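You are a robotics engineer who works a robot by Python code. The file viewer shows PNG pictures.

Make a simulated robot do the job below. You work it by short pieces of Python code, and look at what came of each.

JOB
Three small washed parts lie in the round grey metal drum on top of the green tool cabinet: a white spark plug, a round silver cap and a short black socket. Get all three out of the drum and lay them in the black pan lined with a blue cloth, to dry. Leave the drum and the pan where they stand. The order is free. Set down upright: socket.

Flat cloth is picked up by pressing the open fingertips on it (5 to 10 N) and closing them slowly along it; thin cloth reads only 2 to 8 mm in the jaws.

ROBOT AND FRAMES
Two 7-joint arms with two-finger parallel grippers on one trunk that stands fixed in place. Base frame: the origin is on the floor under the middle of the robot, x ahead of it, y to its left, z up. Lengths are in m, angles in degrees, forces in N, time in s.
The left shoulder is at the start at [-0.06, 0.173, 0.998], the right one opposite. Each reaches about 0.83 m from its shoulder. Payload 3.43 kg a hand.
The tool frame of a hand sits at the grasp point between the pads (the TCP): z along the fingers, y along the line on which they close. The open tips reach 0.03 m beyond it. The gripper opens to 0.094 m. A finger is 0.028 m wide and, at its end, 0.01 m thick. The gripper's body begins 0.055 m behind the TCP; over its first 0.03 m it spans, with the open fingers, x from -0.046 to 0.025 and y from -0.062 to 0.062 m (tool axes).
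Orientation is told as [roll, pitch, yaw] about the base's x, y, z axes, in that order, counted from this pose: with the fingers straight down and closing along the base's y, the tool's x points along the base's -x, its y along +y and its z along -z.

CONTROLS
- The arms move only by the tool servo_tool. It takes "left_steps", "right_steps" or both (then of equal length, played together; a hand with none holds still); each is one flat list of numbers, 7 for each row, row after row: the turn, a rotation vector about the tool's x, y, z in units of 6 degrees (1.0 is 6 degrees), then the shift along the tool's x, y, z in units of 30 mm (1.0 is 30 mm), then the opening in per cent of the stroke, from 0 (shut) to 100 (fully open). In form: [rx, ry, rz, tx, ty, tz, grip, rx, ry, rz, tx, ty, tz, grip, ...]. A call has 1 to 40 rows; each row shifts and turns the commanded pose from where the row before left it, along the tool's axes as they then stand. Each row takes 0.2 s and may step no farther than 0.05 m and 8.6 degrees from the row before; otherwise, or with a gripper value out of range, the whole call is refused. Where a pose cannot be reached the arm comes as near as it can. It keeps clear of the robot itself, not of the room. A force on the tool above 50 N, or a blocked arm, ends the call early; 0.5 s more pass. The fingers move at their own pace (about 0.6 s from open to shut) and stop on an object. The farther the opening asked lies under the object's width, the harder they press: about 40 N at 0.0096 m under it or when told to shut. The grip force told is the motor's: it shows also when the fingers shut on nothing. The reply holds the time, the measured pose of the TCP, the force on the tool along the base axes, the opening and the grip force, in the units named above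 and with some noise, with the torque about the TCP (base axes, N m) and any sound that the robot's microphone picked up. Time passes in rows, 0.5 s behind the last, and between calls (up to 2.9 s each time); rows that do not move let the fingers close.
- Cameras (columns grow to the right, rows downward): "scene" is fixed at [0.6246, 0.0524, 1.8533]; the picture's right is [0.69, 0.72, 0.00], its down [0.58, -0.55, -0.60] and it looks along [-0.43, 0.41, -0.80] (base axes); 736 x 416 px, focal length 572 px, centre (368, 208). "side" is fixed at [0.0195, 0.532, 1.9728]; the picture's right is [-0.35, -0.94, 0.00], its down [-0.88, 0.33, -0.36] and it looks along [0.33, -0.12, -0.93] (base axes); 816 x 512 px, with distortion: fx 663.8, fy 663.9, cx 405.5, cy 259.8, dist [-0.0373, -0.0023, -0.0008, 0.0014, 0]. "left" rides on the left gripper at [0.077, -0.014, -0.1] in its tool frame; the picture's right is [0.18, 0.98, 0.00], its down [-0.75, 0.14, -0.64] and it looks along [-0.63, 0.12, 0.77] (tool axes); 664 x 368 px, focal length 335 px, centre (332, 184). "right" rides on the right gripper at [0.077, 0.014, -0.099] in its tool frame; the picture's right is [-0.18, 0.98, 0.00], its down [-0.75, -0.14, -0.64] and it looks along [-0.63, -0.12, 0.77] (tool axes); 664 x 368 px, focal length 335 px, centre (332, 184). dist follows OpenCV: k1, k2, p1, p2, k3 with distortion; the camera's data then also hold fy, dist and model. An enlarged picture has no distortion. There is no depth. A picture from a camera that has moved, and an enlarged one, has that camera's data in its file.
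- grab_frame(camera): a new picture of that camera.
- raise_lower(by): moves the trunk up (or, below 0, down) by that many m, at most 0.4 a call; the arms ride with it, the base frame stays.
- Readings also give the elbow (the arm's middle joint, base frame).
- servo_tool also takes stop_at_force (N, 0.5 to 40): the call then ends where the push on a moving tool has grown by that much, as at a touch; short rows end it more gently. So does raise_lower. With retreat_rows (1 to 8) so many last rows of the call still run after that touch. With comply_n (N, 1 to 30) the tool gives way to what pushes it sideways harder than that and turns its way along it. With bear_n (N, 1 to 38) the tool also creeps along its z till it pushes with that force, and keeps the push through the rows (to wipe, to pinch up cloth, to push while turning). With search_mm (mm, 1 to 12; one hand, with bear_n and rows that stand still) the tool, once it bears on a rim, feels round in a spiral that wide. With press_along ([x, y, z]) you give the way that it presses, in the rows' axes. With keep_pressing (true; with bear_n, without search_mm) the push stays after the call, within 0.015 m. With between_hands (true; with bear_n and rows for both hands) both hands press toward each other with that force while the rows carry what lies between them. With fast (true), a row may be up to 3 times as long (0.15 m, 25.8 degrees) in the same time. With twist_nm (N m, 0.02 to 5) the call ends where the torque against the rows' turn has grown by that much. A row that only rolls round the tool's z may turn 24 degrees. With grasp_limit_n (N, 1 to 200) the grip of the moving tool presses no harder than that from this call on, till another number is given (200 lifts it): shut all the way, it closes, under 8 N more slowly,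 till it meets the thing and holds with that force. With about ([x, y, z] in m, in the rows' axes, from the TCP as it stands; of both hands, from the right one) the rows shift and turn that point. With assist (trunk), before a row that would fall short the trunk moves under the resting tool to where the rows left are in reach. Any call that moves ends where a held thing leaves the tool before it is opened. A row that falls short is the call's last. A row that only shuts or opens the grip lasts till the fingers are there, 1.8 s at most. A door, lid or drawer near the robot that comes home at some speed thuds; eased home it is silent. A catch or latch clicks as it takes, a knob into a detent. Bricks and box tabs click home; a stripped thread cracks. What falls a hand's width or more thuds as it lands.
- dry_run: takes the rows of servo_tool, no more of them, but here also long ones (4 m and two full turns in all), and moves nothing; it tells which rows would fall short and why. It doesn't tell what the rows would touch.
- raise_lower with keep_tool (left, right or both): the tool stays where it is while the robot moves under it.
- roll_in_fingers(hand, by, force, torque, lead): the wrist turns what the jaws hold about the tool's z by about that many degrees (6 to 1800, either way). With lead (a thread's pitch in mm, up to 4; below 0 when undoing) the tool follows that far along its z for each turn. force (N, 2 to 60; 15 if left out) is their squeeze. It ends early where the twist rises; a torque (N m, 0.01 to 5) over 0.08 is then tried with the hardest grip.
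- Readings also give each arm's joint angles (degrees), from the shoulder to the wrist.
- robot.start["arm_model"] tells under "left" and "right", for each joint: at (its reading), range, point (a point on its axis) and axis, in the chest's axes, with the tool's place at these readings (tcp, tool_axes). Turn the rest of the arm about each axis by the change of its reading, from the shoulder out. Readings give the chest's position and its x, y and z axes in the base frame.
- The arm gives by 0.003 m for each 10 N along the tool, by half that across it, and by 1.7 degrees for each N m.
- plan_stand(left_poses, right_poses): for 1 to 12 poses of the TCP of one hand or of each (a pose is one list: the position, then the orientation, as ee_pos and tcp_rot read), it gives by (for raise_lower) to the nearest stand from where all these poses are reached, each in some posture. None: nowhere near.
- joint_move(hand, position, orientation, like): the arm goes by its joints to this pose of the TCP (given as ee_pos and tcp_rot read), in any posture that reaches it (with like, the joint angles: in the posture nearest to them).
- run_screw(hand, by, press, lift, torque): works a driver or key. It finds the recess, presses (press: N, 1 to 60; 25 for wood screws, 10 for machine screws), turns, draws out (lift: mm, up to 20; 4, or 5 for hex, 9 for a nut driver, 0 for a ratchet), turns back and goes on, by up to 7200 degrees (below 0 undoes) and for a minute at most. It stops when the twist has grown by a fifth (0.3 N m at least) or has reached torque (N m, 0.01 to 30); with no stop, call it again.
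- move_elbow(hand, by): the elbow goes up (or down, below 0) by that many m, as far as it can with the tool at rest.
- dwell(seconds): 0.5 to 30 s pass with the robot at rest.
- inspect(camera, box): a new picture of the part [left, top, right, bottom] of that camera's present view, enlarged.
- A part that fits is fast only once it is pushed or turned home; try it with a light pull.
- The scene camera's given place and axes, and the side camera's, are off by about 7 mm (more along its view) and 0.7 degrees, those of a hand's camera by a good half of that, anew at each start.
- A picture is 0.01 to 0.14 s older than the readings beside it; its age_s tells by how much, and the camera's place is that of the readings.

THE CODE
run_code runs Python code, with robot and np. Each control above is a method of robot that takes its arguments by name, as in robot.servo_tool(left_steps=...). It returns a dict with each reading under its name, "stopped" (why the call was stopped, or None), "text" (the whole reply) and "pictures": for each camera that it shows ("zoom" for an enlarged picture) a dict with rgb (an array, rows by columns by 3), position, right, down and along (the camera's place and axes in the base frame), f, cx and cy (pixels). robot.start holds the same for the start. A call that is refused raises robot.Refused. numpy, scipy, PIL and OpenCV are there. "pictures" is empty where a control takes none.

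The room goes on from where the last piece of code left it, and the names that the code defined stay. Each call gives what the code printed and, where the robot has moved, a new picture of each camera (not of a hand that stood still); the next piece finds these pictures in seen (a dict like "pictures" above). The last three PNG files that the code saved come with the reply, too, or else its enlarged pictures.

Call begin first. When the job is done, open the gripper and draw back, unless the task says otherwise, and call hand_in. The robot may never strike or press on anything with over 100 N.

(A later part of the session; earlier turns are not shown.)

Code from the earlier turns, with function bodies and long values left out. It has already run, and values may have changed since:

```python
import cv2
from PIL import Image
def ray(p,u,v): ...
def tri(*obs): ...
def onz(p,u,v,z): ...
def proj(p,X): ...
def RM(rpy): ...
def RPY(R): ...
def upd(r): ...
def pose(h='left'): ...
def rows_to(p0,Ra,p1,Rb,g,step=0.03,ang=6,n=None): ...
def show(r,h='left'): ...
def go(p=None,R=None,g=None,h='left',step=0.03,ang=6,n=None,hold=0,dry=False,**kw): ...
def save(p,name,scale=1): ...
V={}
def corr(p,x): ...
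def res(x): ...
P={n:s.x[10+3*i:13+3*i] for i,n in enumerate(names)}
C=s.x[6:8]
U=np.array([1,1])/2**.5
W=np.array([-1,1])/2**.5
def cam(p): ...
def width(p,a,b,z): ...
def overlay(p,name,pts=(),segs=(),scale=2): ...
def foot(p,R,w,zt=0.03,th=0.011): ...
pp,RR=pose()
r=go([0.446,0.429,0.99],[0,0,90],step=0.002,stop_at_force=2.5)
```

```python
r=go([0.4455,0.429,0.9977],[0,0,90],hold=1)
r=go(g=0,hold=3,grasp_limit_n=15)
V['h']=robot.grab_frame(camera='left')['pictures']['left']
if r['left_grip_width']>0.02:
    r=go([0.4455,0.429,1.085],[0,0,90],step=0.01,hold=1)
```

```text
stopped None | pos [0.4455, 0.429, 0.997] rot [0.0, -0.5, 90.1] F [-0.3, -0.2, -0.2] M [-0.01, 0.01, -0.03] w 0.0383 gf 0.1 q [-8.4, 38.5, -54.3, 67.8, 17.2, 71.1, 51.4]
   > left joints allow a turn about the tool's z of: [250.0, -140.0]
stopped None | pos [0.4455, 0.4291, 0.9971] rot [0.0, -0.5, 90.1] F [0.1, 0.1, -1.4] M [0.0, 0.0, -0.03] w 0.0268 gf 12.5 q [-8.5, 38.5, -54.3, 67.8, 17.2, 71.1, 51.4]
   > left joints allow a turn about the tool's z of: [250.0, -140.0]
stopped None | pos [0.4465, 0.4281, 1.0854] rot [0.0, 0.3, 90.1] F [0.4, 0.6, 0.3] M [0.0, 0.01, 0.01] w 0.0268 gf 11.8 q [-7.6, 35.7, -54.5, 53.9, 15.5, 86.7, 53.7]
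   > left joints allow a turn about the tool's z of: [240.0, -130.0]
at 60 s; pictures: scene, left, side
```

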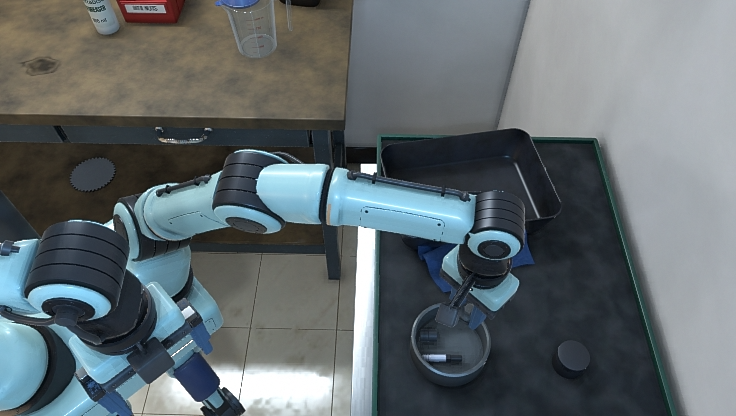

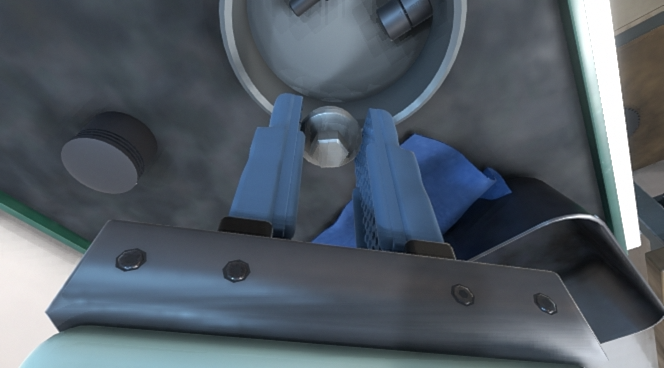

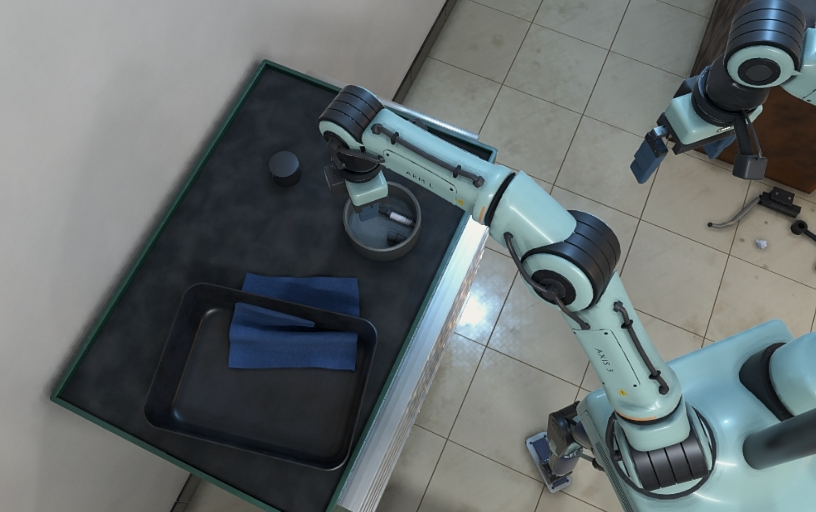

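```python
r=go([0.42,0.45,1.10],[0,0,75],step=0.015)
r=go([0.272,0.572,1.10],[0,0,-21],step=0.02,hold=1)
r=go([0.272,0.572,1.025],[0,0,-21],step=0.01,hold=1)
V['i']=robot.grab_frame(camera='left')['pictures']['left'];save(V['i'],'i.png',2)
r=go([0.272,0.572,0.992],[0,0,-21],step=0.002,stop_at_force=2.0)
```

```text
stopped None | pos [0.4195, 0.4514, 1.1018] rot [0.1, 0.2, 74.7] F [0.0, 0.7, -0.8] M [0.02, 0.02, 0.02] w 0.0268 gf 12.3 q [-5.9, 31.1, -52.3, 56.1, 11.5, 86.9, 36.5]
   > left joints allow a turn about the tool's z of: [220.0, -150.0]
stopped None | pos [0.2722, 0.572, 1.0986] rot [0.1, 0.0, -21.0] F [0.1, 0.5, 0.4] M [0.0, 0.02, 0.03] w 0.0268 gf 11.5 q [17.9, 15.4, -38.1, 67.6, 1.2, 81.2, -75.1]
   > left joints allow a turn about the tool's z of: [100.0, -280.0]
stopped None | pos [0.2727, 0.5734, 1.0268] rot [0.2, -0.1, -20.9] F [0.4, 0.0, -0.1] M [0.05, 0.0, 0.0] w 0.0268 gf 12.6 q [17.9, 18.4, -40.1, 77.9, 4.2, 68.7, -77.2]
   > left joints allow a turn about the tool's z of: [100.0, -280.0]
stopped stopped in row 18 (left hand): the force on the tool changed by as much as was asked; the commanded pose now lies on the row's line, as far along as the tool got | pos [0.2714, 0.5706, 0.9968] rot [0.2, -0.1, -20.9] F [-0.4, 0.2, 1.3] M [-0.04, 0.01, -0.02] w 0.0268 gf 11.9 q [19.0, 19.8, -39.5, 81.4, 5.1, 63.9, -77.8]
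   > left joints allow a turn about the tool's z of: [100.0, -280.0]
   > stopped in row 18 (left hand): the force on the tool changed by as much as was asked; the commanded pose now lies on the row's line, as far along as the tool got
at 72 s; pictures: scene, left, side, i.png
```

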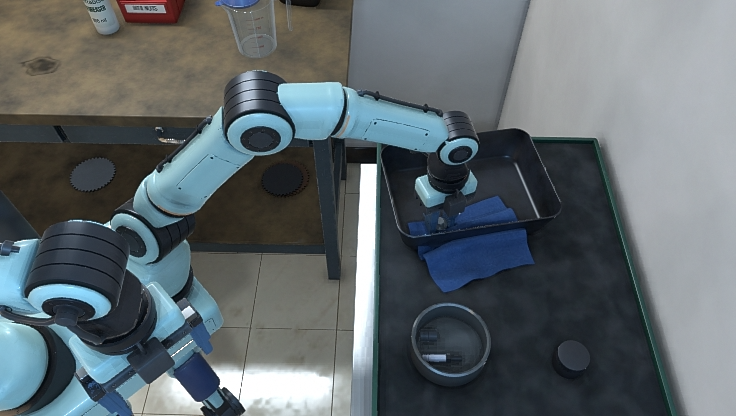

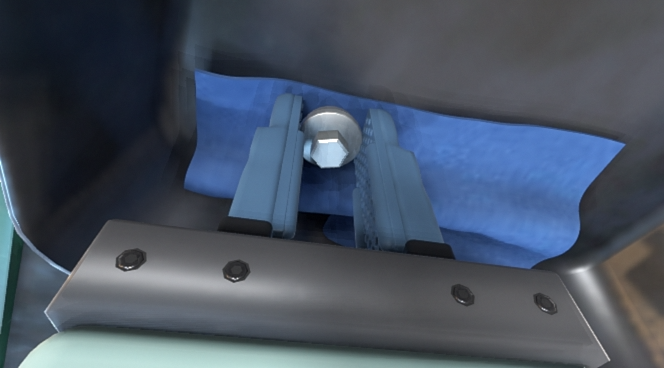

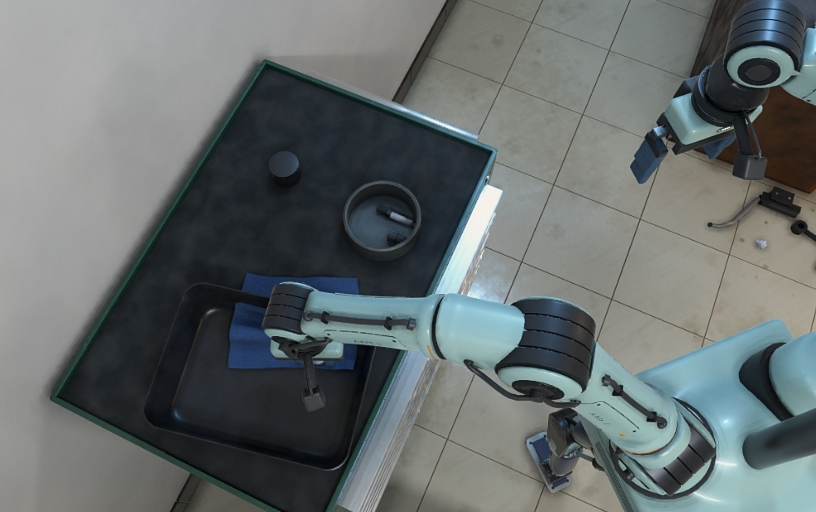

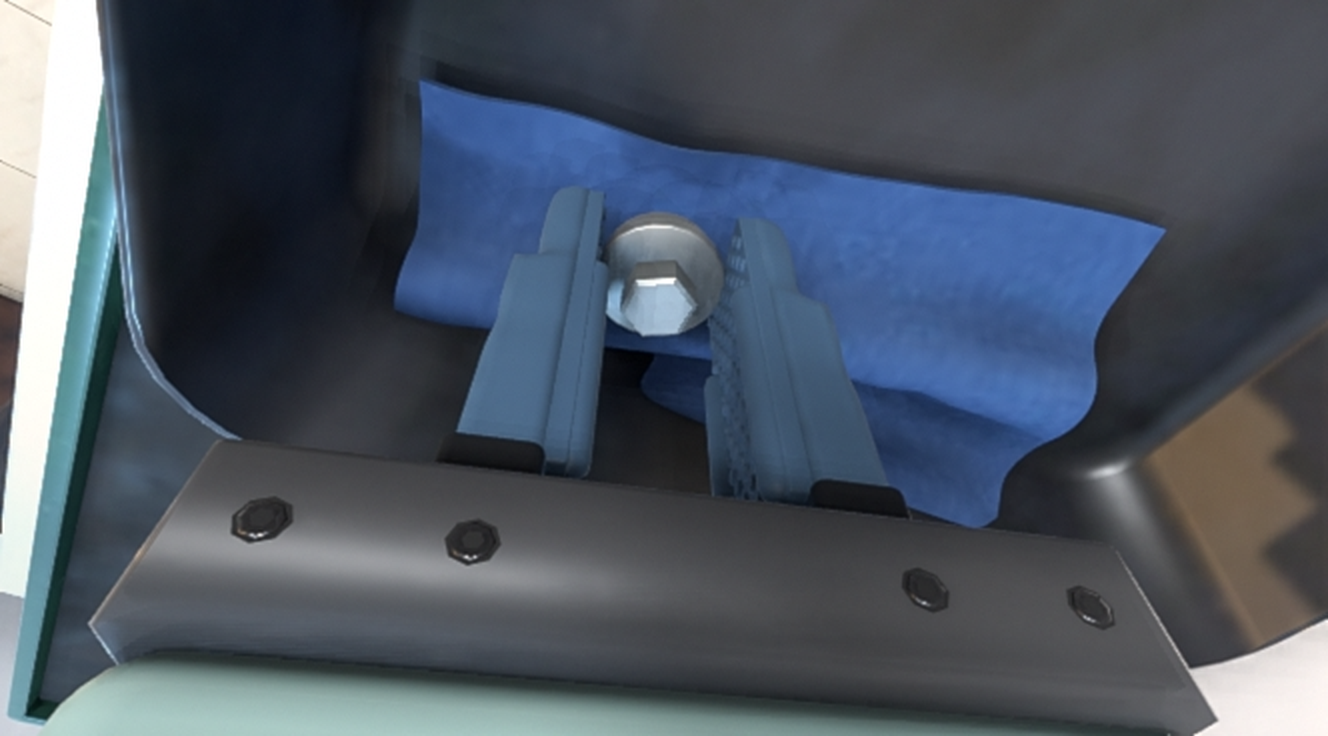

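```python
r=go(g=42,hold=3)
r=go([0.2714,0.5706,1.04],[0,0,-21],step=0.008,hold=1)
V['j']=robot.grab_frame(camera='left')['pictures']['left'];save(V['j'],'j.png',2)
r=go([0.2714,0.5706,1.10],[0,0,-21],step=0.02)
gp=C+U*(-0.006)+W*(-0.0193);print(gp)
r=go([gp[0],gp[1],1.10],[0,0,45.4],g=26)
r=go([gp[0],gp[1],1.048],[0,0,45.4],hold=2,step=0.015)
V['k']=robot.grab_frame(camera='left')['pictures']['left']
pp,RR=pose()
overlay(cam(V['k']),'k.png',pts=list(P.values()),segs=foot(np.r_[pp[:2],1.0],RR,0.0245)+foot(pp,RR,0.0245))
```

```text
stopped None | pos [0.2713, 0.5707, 0.9966] rot [0.2, -0.1, -20.9] F [0.0, 0.0, -0.8] M [-0.01, -0.02, -0.03] w 0.04 gf 0.0 q [19.0, 19.8, -39.5, 81.5, 5.1, 63.9, -77.8]
   > left joints allow a turn about the tool's z of: [100.0, -280.0]
stopped None | pos [0.2726, 0.572, 1.0408] rot [-0.2, 0.2, -21.4] F [0.2, 0.2, -1.0] M [0.01, -0.01, -0.02] w 0.04 gf 0.0 q [17.8, 17.5, -39.5, 76.2, 3.1, 71.4, -76.9]
   > left joints allow a turn about the tool's z of: [100.0, -280.0]
stopped None | pos [0.2712, 0.5679, 1.1015] rot [0.3, 0.0, -21.0] F [-0.2, 0.3, 0.3] M [-0.01, 0.04, 0.0] w 0.04 gf 0.0 q [16.0, 14.6, -39.4, 69.0, 0.7, 80.6, -74.7]
   > left joints allow a turn about the tool's z of: [100.0, -280.0]
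[0.45538083 0.38529606]
stopped None | pos [0.4563, 0.3872, 1.0984] rot [0.0, 0.3, 45.4] F [-0.1, -0.7, 0.9] M [0.03, 0.01, 0.04] w 0.0246 gf 0.0 q [-9.1, 31.6, -42.0, 56.1, 4.8, 86.2, 18.8]
   > left joints allow a turn about the tool's z of: [200.0, -170.0]
stopped None | pos [0.4552, 0.3862, 1.0473] rot [0.0, -0.3, 45.4] F [-1.0, 0.2, -0.1] M [-0.01, -0.01, 0.01] w 0.0246 gf 0.0 q [-11.0, 32.4, -44.5, 66.2, 6.3, 76.0, 17.7]
   > left joints allow a turn about the tool's z of: [200.0, -170.0]
at 80 s; pictures: scene, left, side, j.png, k.png
```

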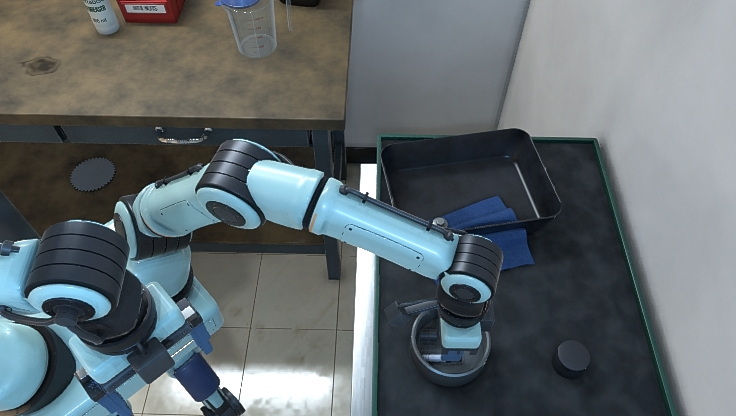

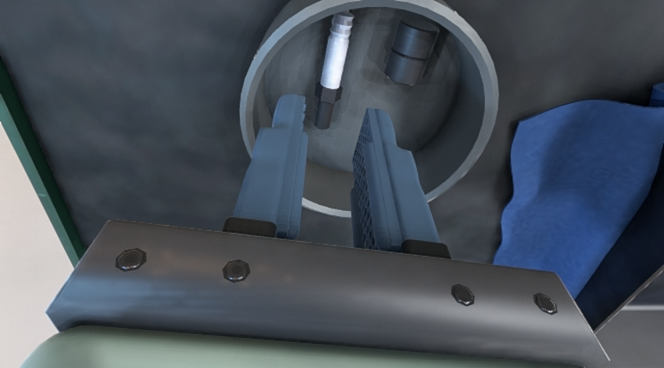

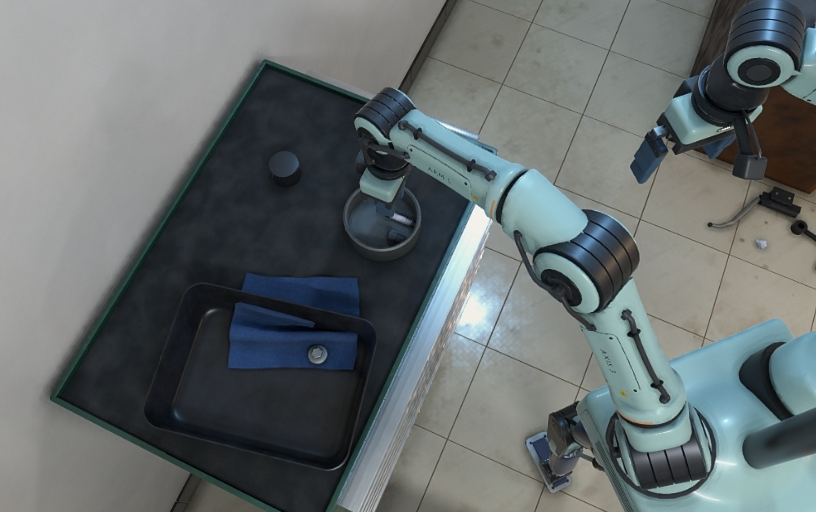

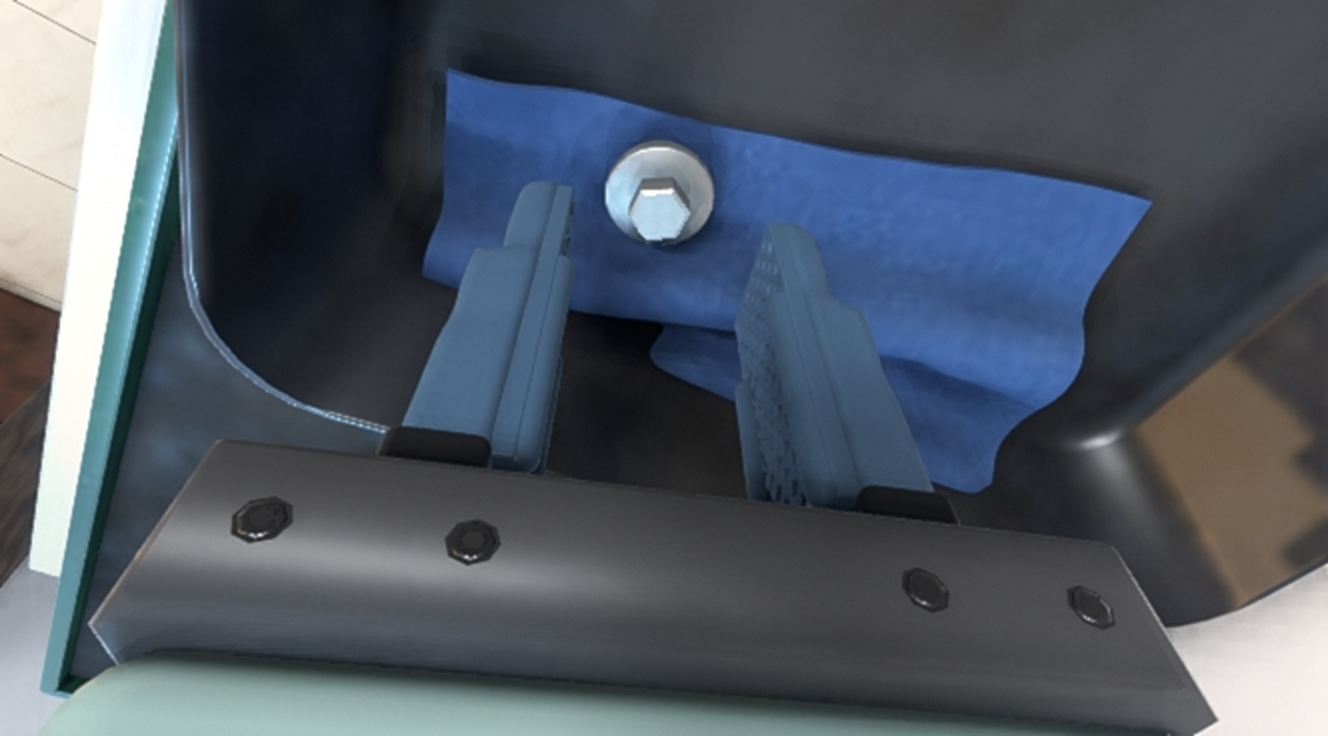

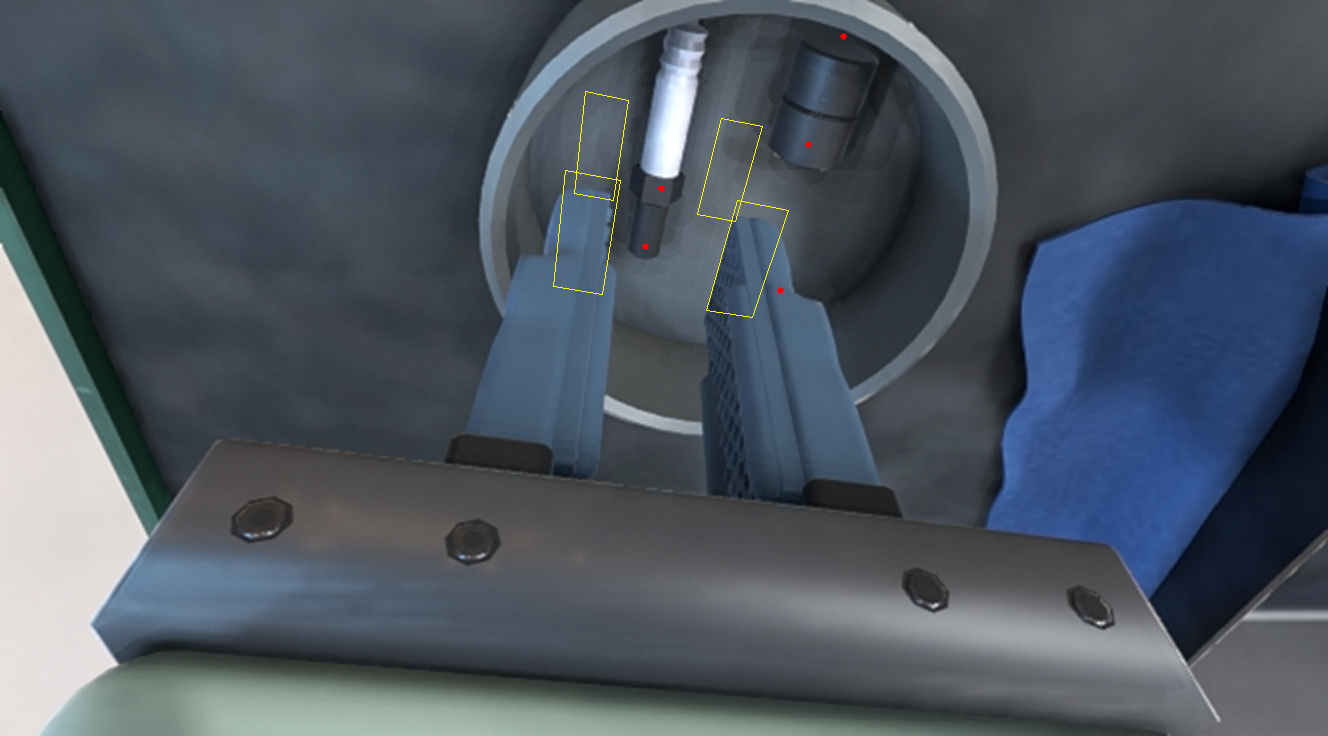

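```python
r=go([gp[0]+0.0005,gp[1],1.01],[0,0,45.4],step=0.004,stop_at_force=3)
if not r['stopped']:
    r=go([gp[0]+0.0005,gp[1],0.9972],[0,0,45.4],step=0.002,stop_at_force=3)
V['l']=robot.grab_frame(camera='left')['pictures']['left'];save(V['l'],'l.png',2)
if r['left_ee_pos'][2]<0.999:
    r=go(g=0,hold=4,grasp_limit_n=18)
```

```text
stopped None | pos [0.4562, 0.3848, 1.0125] rot [0.1, 0.3, 45.5] F [-0.4, 0.3, 0.5] M [-0.02, 0.02, -0.01] w 0.0246 gf 0.1 q [-9.6, 34.1, -43.5, 70.2, 7.2, 70.8, 17.1]
   > left joints allow a turn about the tool's z of: [210.0, -170.0]
stopped None | pos [0.4564, 0.3848, 0.9952] rot [0.1, -0.1, 45.4] F [0.0, 0.0, 1.0] M [-0.05, 0.02, 0.0] w 0.0246 gf 0.0 q [-9.4, 34.5, -43.3, 72.4, 7.3, 67.7, 17.0]
   > left joints allow a turn about the tool's z of: [210.0, -170.0]
stopped None | pos [0.4561, 0.3845, 0.9952] rot [0.0, -0.1, 45.4] F [0.2, 0.8, -0.3] M [0.02, 0.01, -0.01] w 0.014 gf 14.9 q [-9.5, 34.5, -43.3, 72.5, 7.3, 67.7, 17.0]
   > left joints allow a turn about the tool's z of: [210.0, -170.0]
at 86 s; pictures: scene, left, side, l.png
```

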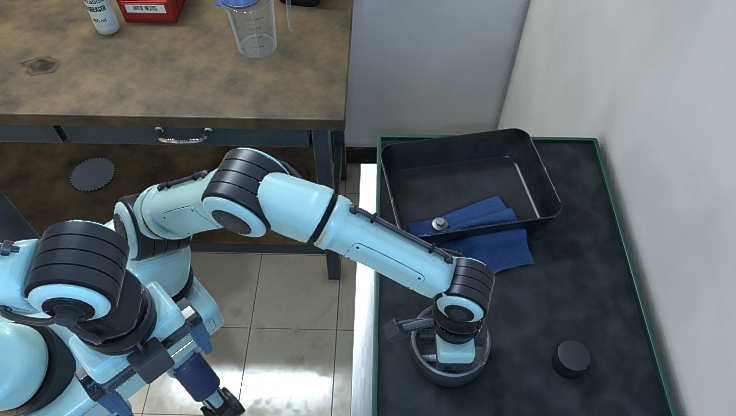

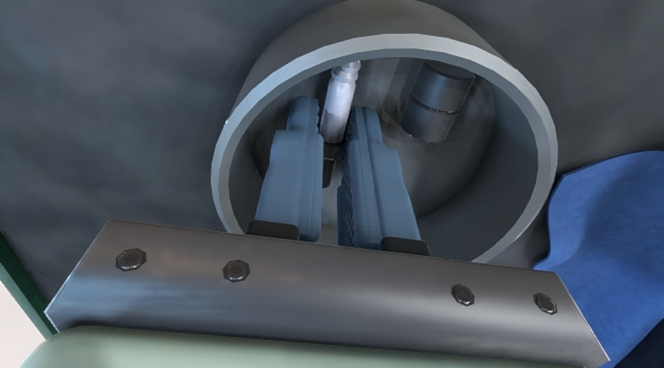

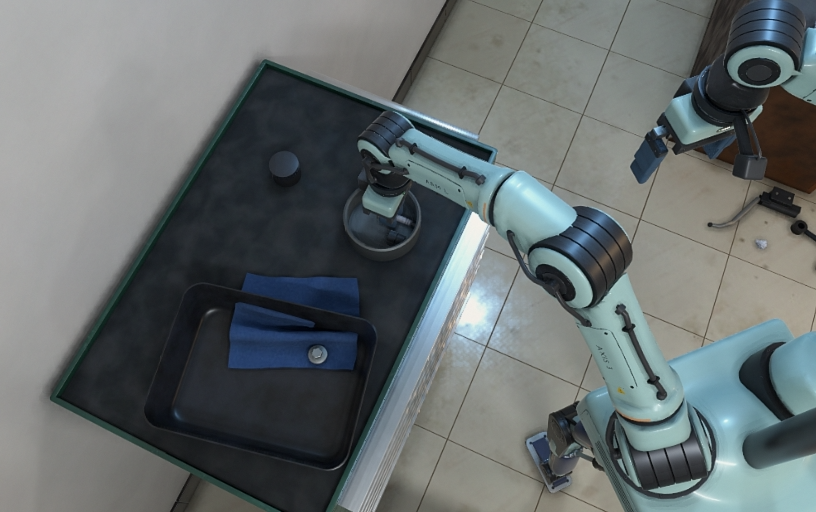

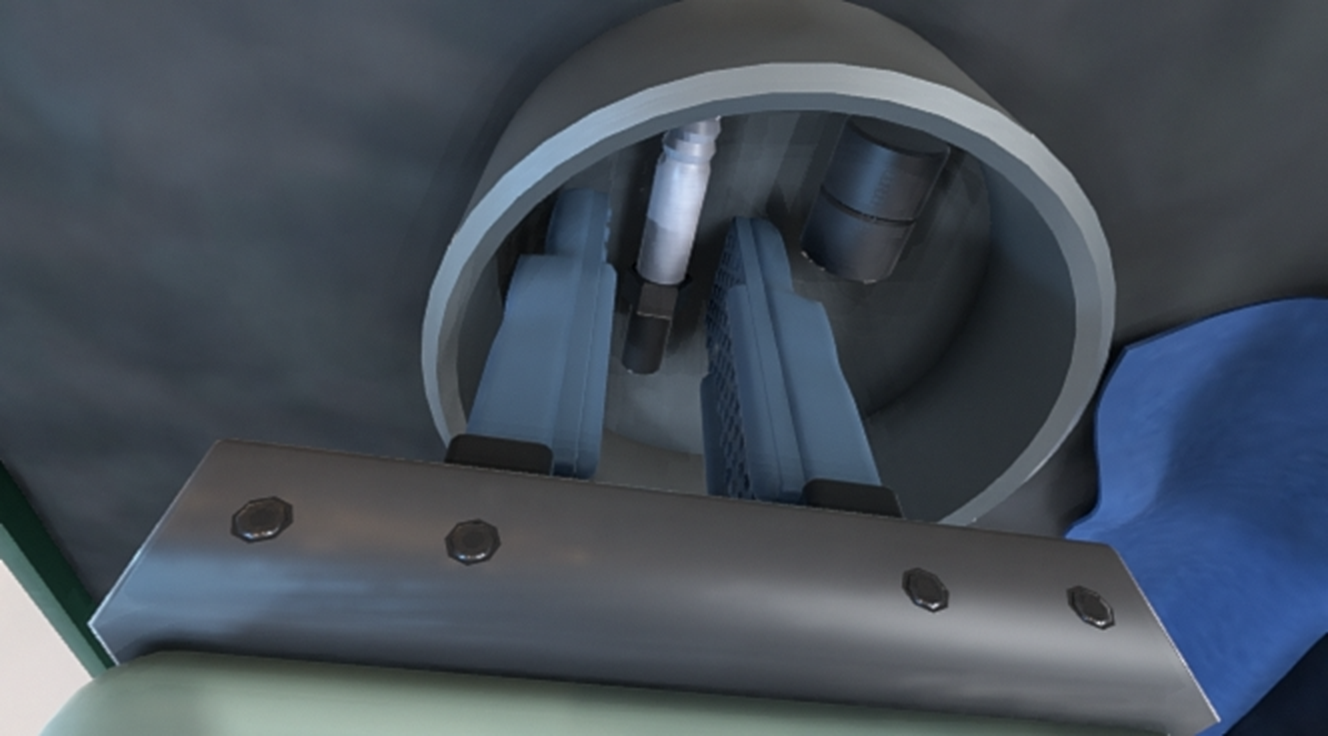

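```python
q=gp+U*0.005
r=go([q[0],q[1],1.015],[0,0,45.4],step=0.004)
r=go([q[0],q[1],1.10],[0,0,45.4],step=0.012,hold=1)
V['m']=robot.grab_frame(camera='left')['pictures']['left'];save(V['m'],'m.png',2)
if r['left_grip_width']>0.009:
    r=go([0.304,0.648,1.095],[0,0,69],step=0.018,hold=1)
    r=go([0.304,0.648,1.03],[0,0,69],step=0.01,hold=1)
```

```text
stopped None | pos [0.4572, 0.3889, 1.015] rot [0.0, -0.1, 45.4] F [0.4, 0.3, 0.1] M [-0.02, 0.02, -0.02] w 0.014 gf 15.5 q [-9.0, 34.1, -43.3, 68.9, 7.1, 71.3, 16.9]
   > left joints allow a turn about the tool's z of: [210.0, -170.0]
stopped None | pos [0.4595, 0.3904, 1.0999] rot [0.1, 0.3, 45.5] F [-0.3, 0.1, -0.1] M [0.01, 0.0, -0.01] w 0.014 gf 15.4 q [-8.4, 33.1, -43.0, 53.6, 6.3, 87.5, 18.2]
   > left joints allow a turn about the tool's z of: [200.0, -170.0]
stopped None | pos [0.3047, 0.6476, 1.0932] rot [-0.3, -0.1, 68.8] F [-0.3, -0.7, -0.6] M [0.04, 0.0, 0.0] w 0.014 gf 15.2 q [42.1, 42.6, -41.6, 16.1, 25.3, 105.1, 9.7]
   > left joints allow a turn about the tool's z of: [180.0, -160.0]
stopped None | pos [0.3035, 0.6491, 1.0318] rot [0.2, -0.3, 69.3] F [-0.2, 0.0, -0.6] M [-0.02, 0.03, 0.02] w 0.014 gf 14.7 q [32.5, 37.6, -43.8, 43.0, 20.5, 86.1, 6.0]
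   > left joints allow a turn about the tool's z of: [190.0, -170.0]
at 96 s; pictures: scene, left, side, m.png
```

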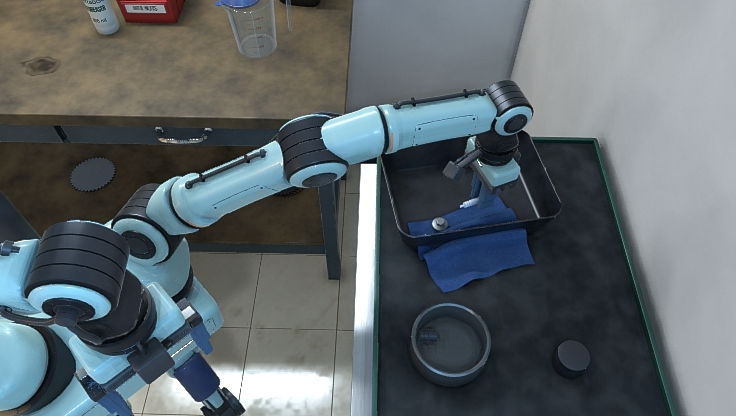

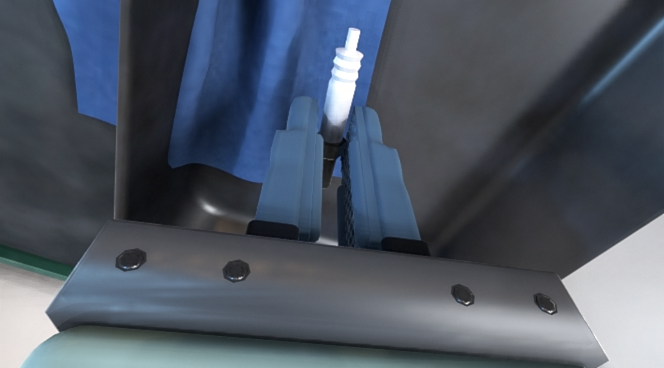

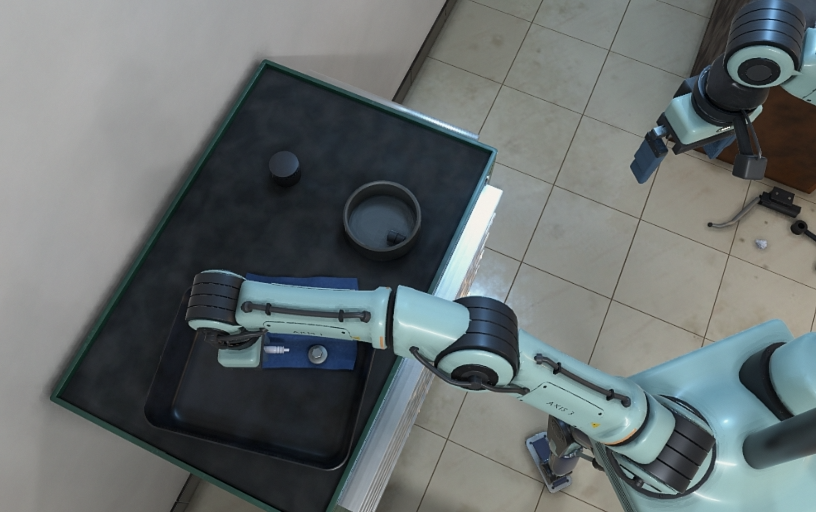

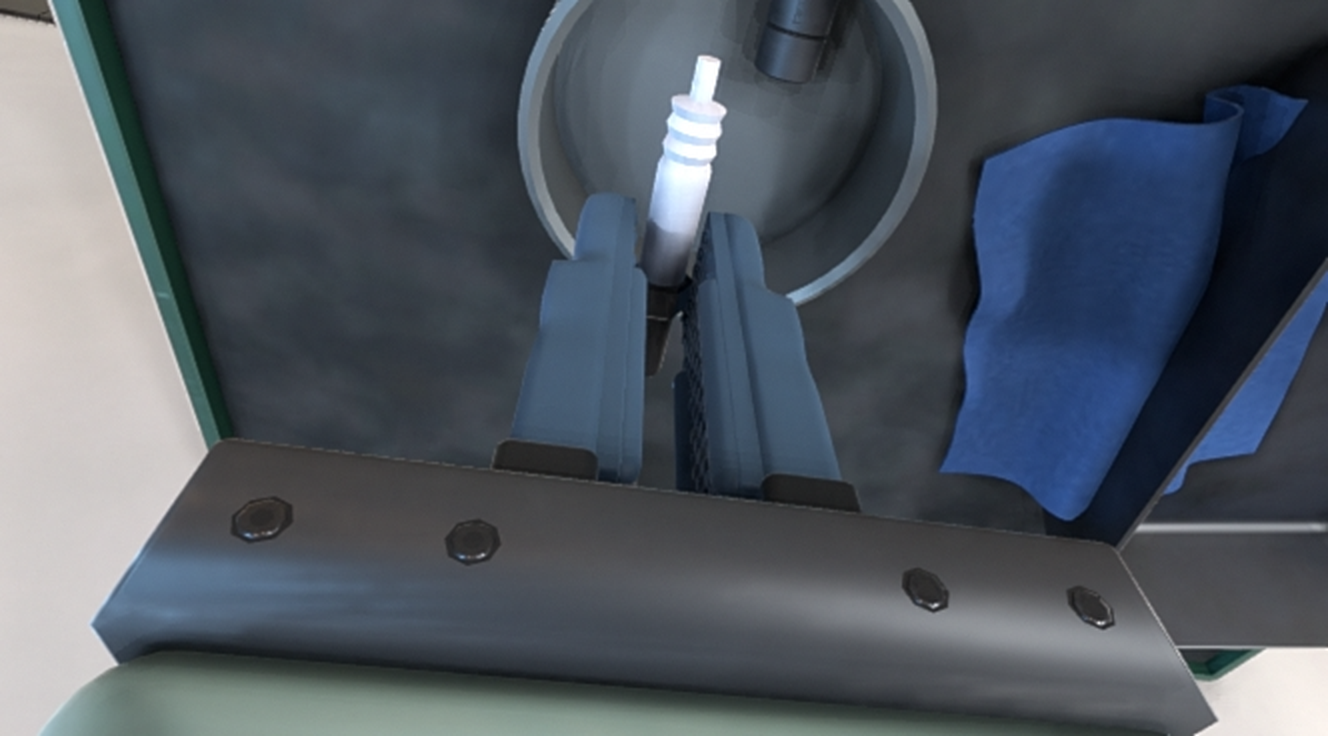

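```python
r=go([0.305,0.648,0.992],[0,0,69],step=0.002,stop_at_force=2.0)
if r['left_ee_pos'][2]<1.002:
    r=go(g=23,hold=3)
    pp,RR=pose()
    r=go([pp[0],pp[1],1.04],[0,0,69],step=0.006,hold=2)
    V['n']=robot.grab_frame(camera='left')['pictures']['left'];save(V['n'],'n.png',2)
```

```text
stopped stopped in row 20 (left hand): the force on the tool changed by as much as was asked; the commanded pose now lies on the row's line, as far along as the tool got | pos [0.3051, 0.6458, 0.9963] rot [-0.4, -0.1, 68.8] F [-0.1, -0.2, 0.7] M [0.0, 0.03, 0.01] w 0.014 gf 15.4 q [32.0, 38.3, -42.9, 48.9, 20.7, 80.0, 4.6]
   > left joints allow a turn about the tool's z of: [190.0, -180.0]
   > stopped in row 20 (left hand): the force on the tool changed by as much as was asked; the commanded pose now lies on the row's line, as far along as the tool got
stopped None | pos [0.3051, 0.6458, 0.9964] rot [-0.4, -0.1, 68.8] F [0.4, 0.0, 0.6] M [0.01, -0.05, -0.01] w 0.0217 gf 0.3 q [32.0, 38.2, -42.9, 48.9, 20.7, 80.0, 4.6]
   > left joints allow a turn about the tool's z of: [190.0, -180.0]
stopped None | pos [0.305, 0.6466, 1.0411] rot [0.3, 0.0, 68.8] F [-0.4, 0.0, 0.4] M [-0.03, 0.0, 0.03] w 0.0217 gf 0.0 q [33.6, 38.1, -42.8, 39.9, 20.1, 88.7, 6.3]
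   > left joints allow a turn about the tool's z of: [190.0, -170.0]
at 108 s; pictures: scene, left, side, n.png
```

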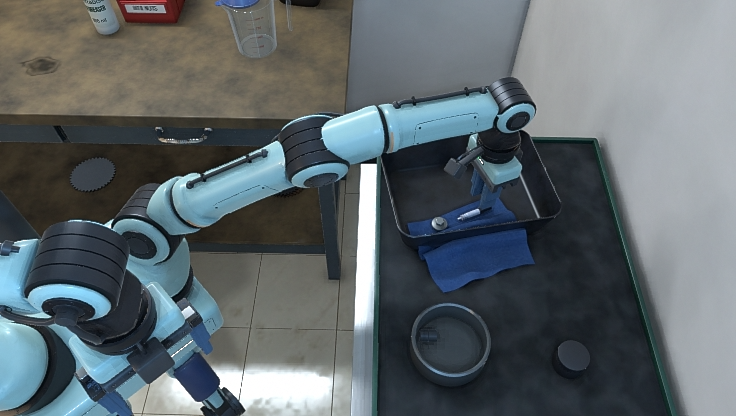

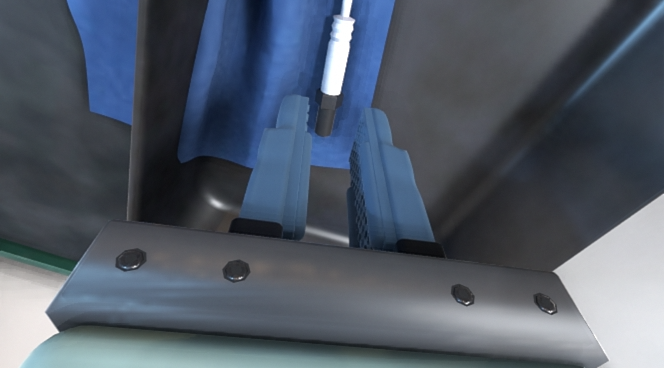

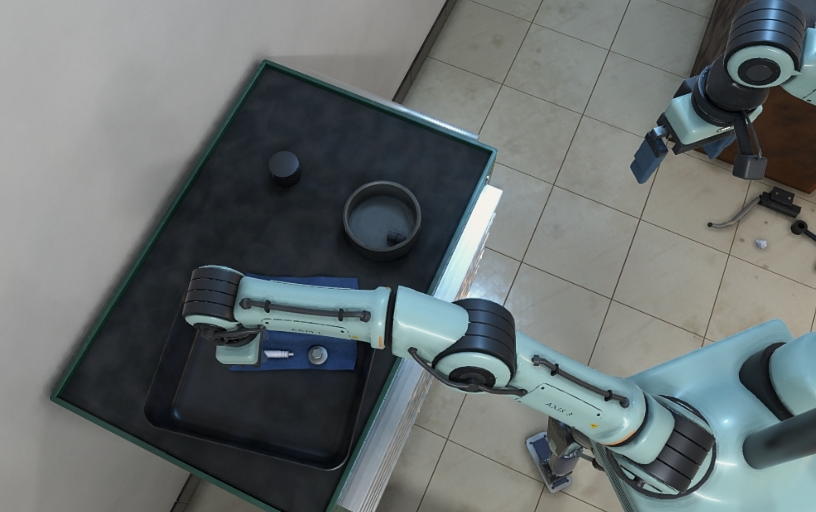

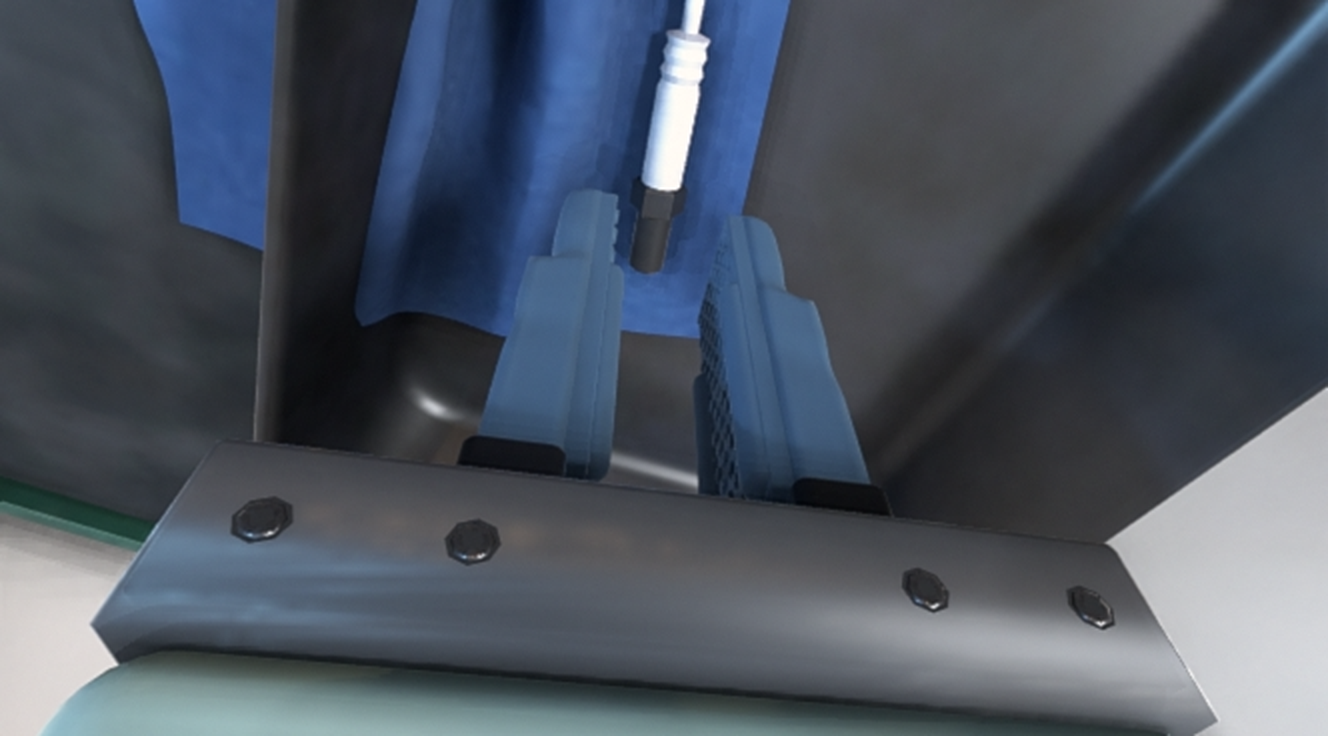

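```python
r=go([0.29,0.62,1.09],[0,0,69],step=0.015)
r=go([0.42,0.43,1.10],[0,0,60],step=0.025,hold=1)
def drypath(wps,n=4,h='left'):
    p0,Ra=pose(h);rows=[]
    for p,R in wps:
        Rb=RM(R) if np.shape(R)==(3,) else R
        rows+=rows_to(p0,Ra,np.array(p,float),Rb,50,n=n);p0,Ra=np.array(p,float),Rb
    return robot.dry_run(**{h+'_steps':rows})['text']
def tcp_for(gpt,rpy,zt=0.022): return np.array(gpt)-RM(rpy)[:,2]*zt
for psi,th in [(116,40),(105,40),(130,40)]:
  for psi2,pl in [(237,(0.275,0.72)),(222,(0.29,0.71)),(210,(0.28,0.69))]:
    a=np.array([np.cos(np.radians(psi+180)),np.sin(np.radians(psi+180))])
    g0=np.r_[C-a*0.015,0.975];pk=tcp_for(g0,[0,-th,psi]);pc_=tcp_for([*pl,0.98],[0,90-th,psi2])
    w=[(pk+[0,0,0.09],[0,-th,psi]),(pk,[0,-th,psi]),(pk+[0,0,0.12],[0,-th,psi]),([0.35,0.52,1.15],[0,10,170]),(pc_+[0,0,0.13],[0,90-th,psi2]),(pc_,[0,90-th,psi2])]
    print(psi,th,psi2,drypath(w))
```

```text
stopped None | pos [0.2905, 0.6192, 1.0876] rot [-0.3, 0.1, 69.2] F [0.5, -1.7, 1.1] M [0.03, -0.01, -0.01] w 0.0217 gf 0.0 q [26.7, 29.4, -44.7, 47.9, 15.7, 89.4, 7.3]
   > left joints allow a turn about the tool's z of: [190.0, -180.0]
stopped None | pos [0.421, 0.4314, 1.0993] rot [0.2, 0.2, 60.0] F [-0.4, -0.4, 0.7] M [0.0, 0.01, -0.01] w 0.0217 gf 0.1 q [-5.5, 26.9, -42.0, 60.8, 2.8, 84.3, 28.2]
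   > left joints allow a turn about the tool's z of: [210.0, -170.0]
116 40 237 every row is in reach
116 40 222 every row is in reach
116 40 210 every row is in reach
105 40 237 every row is in reach
105 40 222 every row is in reach
105 40 210 every row is in reach
130 40 237 every row is in reach
130 40 222 every row is in reach
130 40 210 every row is in reach
at 112 s; pictures: scene, left, side
```

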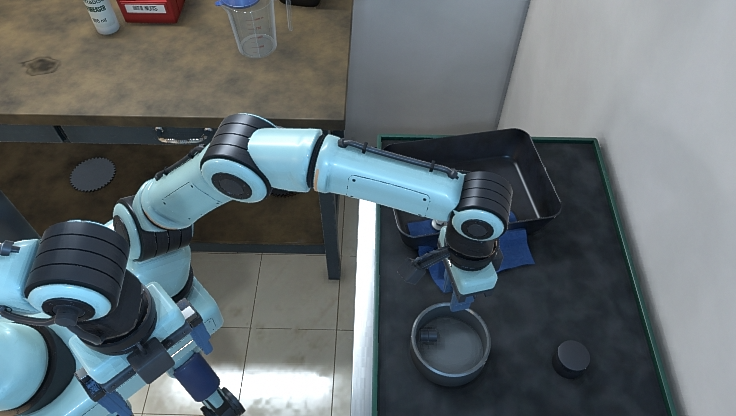

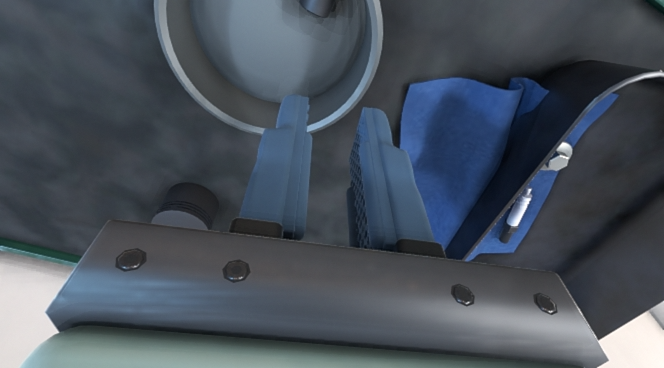

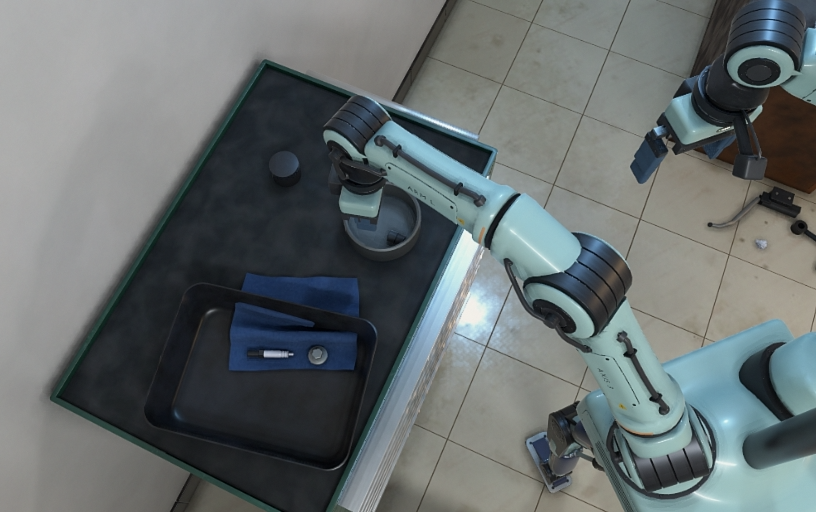

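```python
gp=C+U*(-0.019)+W*(0.0152);print(gp)
r=go([gp[0],gp[1],1.048],[0,0,46],g=28,hold=2,step=0.012)
V['o']=robot.grab_frame(camera='left')['pictures']['left']
pp,RR=pose()
circ=lambda rad,z:[(np.r_[C+rad*np.array([np.cos(t),np.sin(t)]),z],np.r_[C+rad*np.array([np.cos(t+0.2),np.sin(t+0.2)]),z]) for t in np.arange(0,6.3,0.2)]
overlay(cam(V['o']),'o.png',pts=[P['shex'],P['sdrv']],segs=foot(np.r_[pp[:2],1.0],RR,0.0265)+foot(np.r_[pp[:2],1.0065-0.0],RR,0.0265,zt=0,th=0.015)+circ(0.055,1.0065))
```

```text
[0.42179326 0.40049886]
stopped None | pos [0.4222, 0.4, 1.0476] rot [0.4, -0.1, 45.9] F [1.2, -0.2, -0.3] M [0.02, 0.02, 0.01] w 0.0258 gf 0.0 q [-10.3, 25.5, -41.5, 74.7, 0.5, 72.4, 18.7]
   > left joints allow a turn about the tool's z of: [200.0, -180.0]
at 114 s; pictures: scene, left, side, o.png
```

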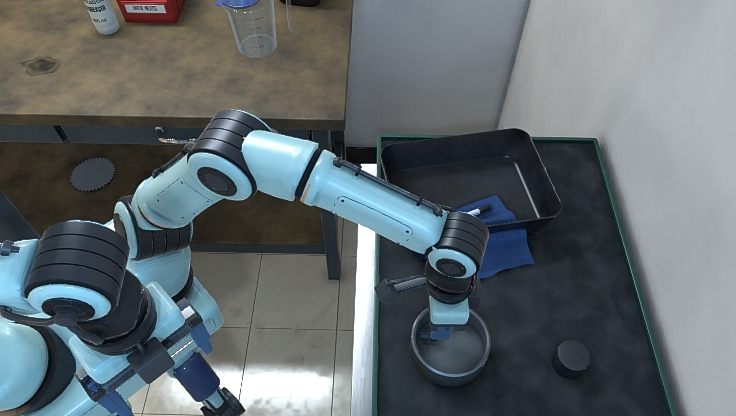

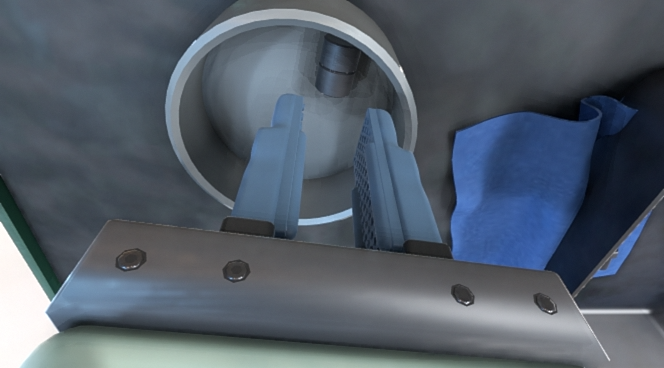

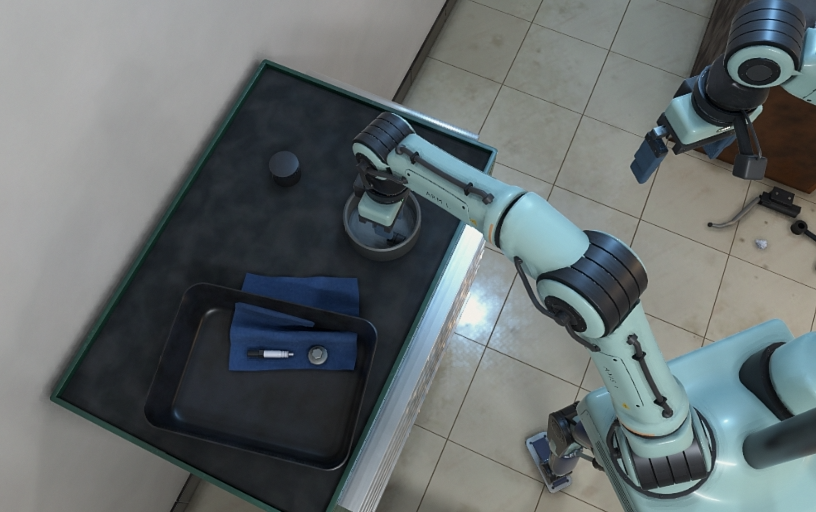

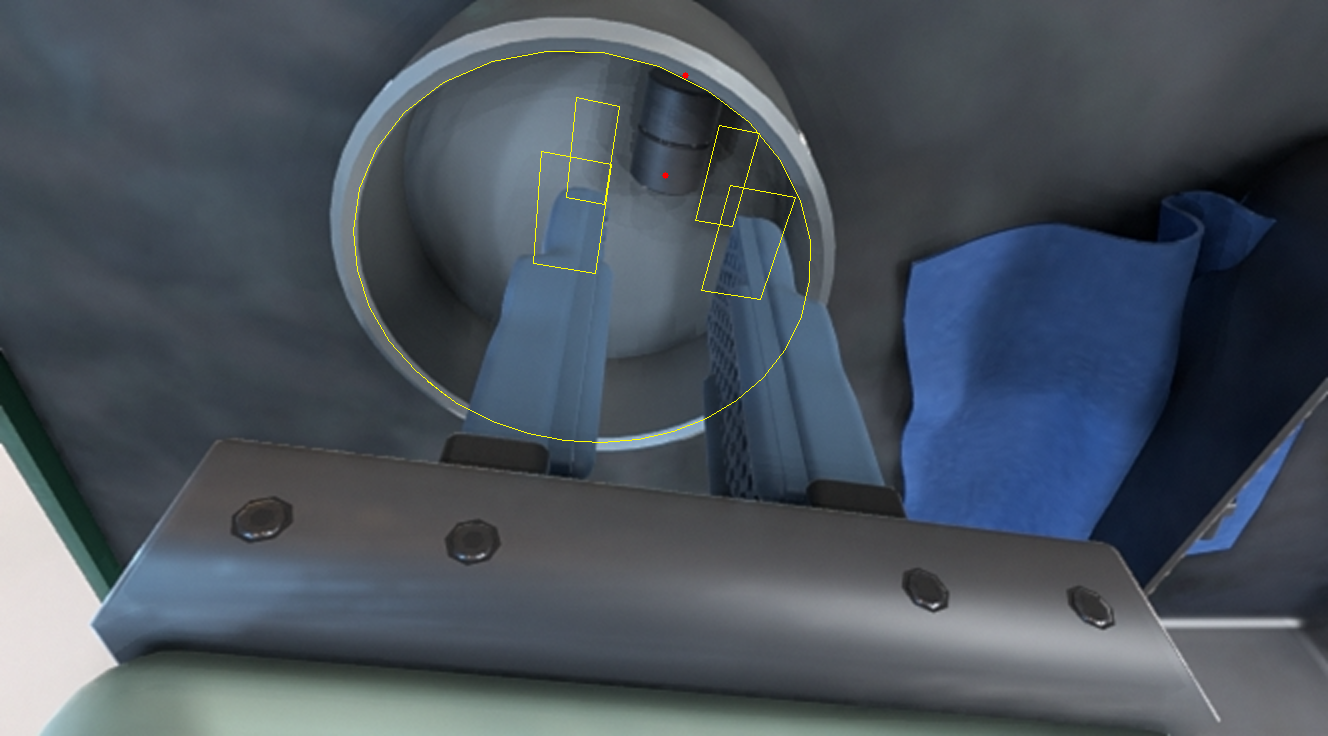

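```python
rp=[0,8,46]
gp=C+U*(-0.0195)+W*(0.0152)
tip=np.r_[gp,0.9655+0.0035]
T=tip-RM(rp)[:,2]*0.03;print(T)
r=go(T-RM(rp)[:,2]*0.045,rp,hold=2,step=0.01)
r=go(T-RM(rp)[:,2]*0.012,rp,step=0.003,stop_at_force=2.5)
if not r['stopped']:
    r=go(T,rp,step=0.002,stop_at_force=2.5)
V['q']=robot.grab_frame(camera='left')['pictures']['left'];save(V['q'],'q.png',2)
```

```text
[0.42434004 0.40314869 0.99870804]
stopped None | pos [0.4284, 0.4076, 1.0427] rot [-0.2, 8.4, 46.0] F [-0.1, 0.1, 0.0] M [0.0, 0.01, -0.03] w 0.0258 gf 0.1 q [-1.4, 32.8, -38.7, 61.6, 7.3, 85.4, 14.3]
   > left joints allow a turn about the tool's z of: [200.0, -180.0]
stopped None | pos [0.4247, 0.4054, 1.0131] rot [-0.2, 7.9, 45.9] F [1.2, -0.4, -0.3] M [-0.01, 0.01, -0.02] w 0.0258 gf 0.1 q [-1.9, 32.6, -38.5, 68.1, 7.0, 78.7, 14.2]
   > left joints allow a turn about the tool's z of: [200.0, -180.0]
stopped None | pos [0.424, 0.4026, 0.9975] rot [-0.2, 7.8, 45.9] F [0.3, -0.8, 1.1] M [-0.02, 0.03, -0.01] w 0.0258 gf 0.1 q [-1.9, 32.9, -38.3, 70.4, 7.1, 76.0, 14.1]
   > left joints allow a turn about the tool's z of: [200.0, -180.0]
at 119 s; pictures: scene, left, side, q.png
```

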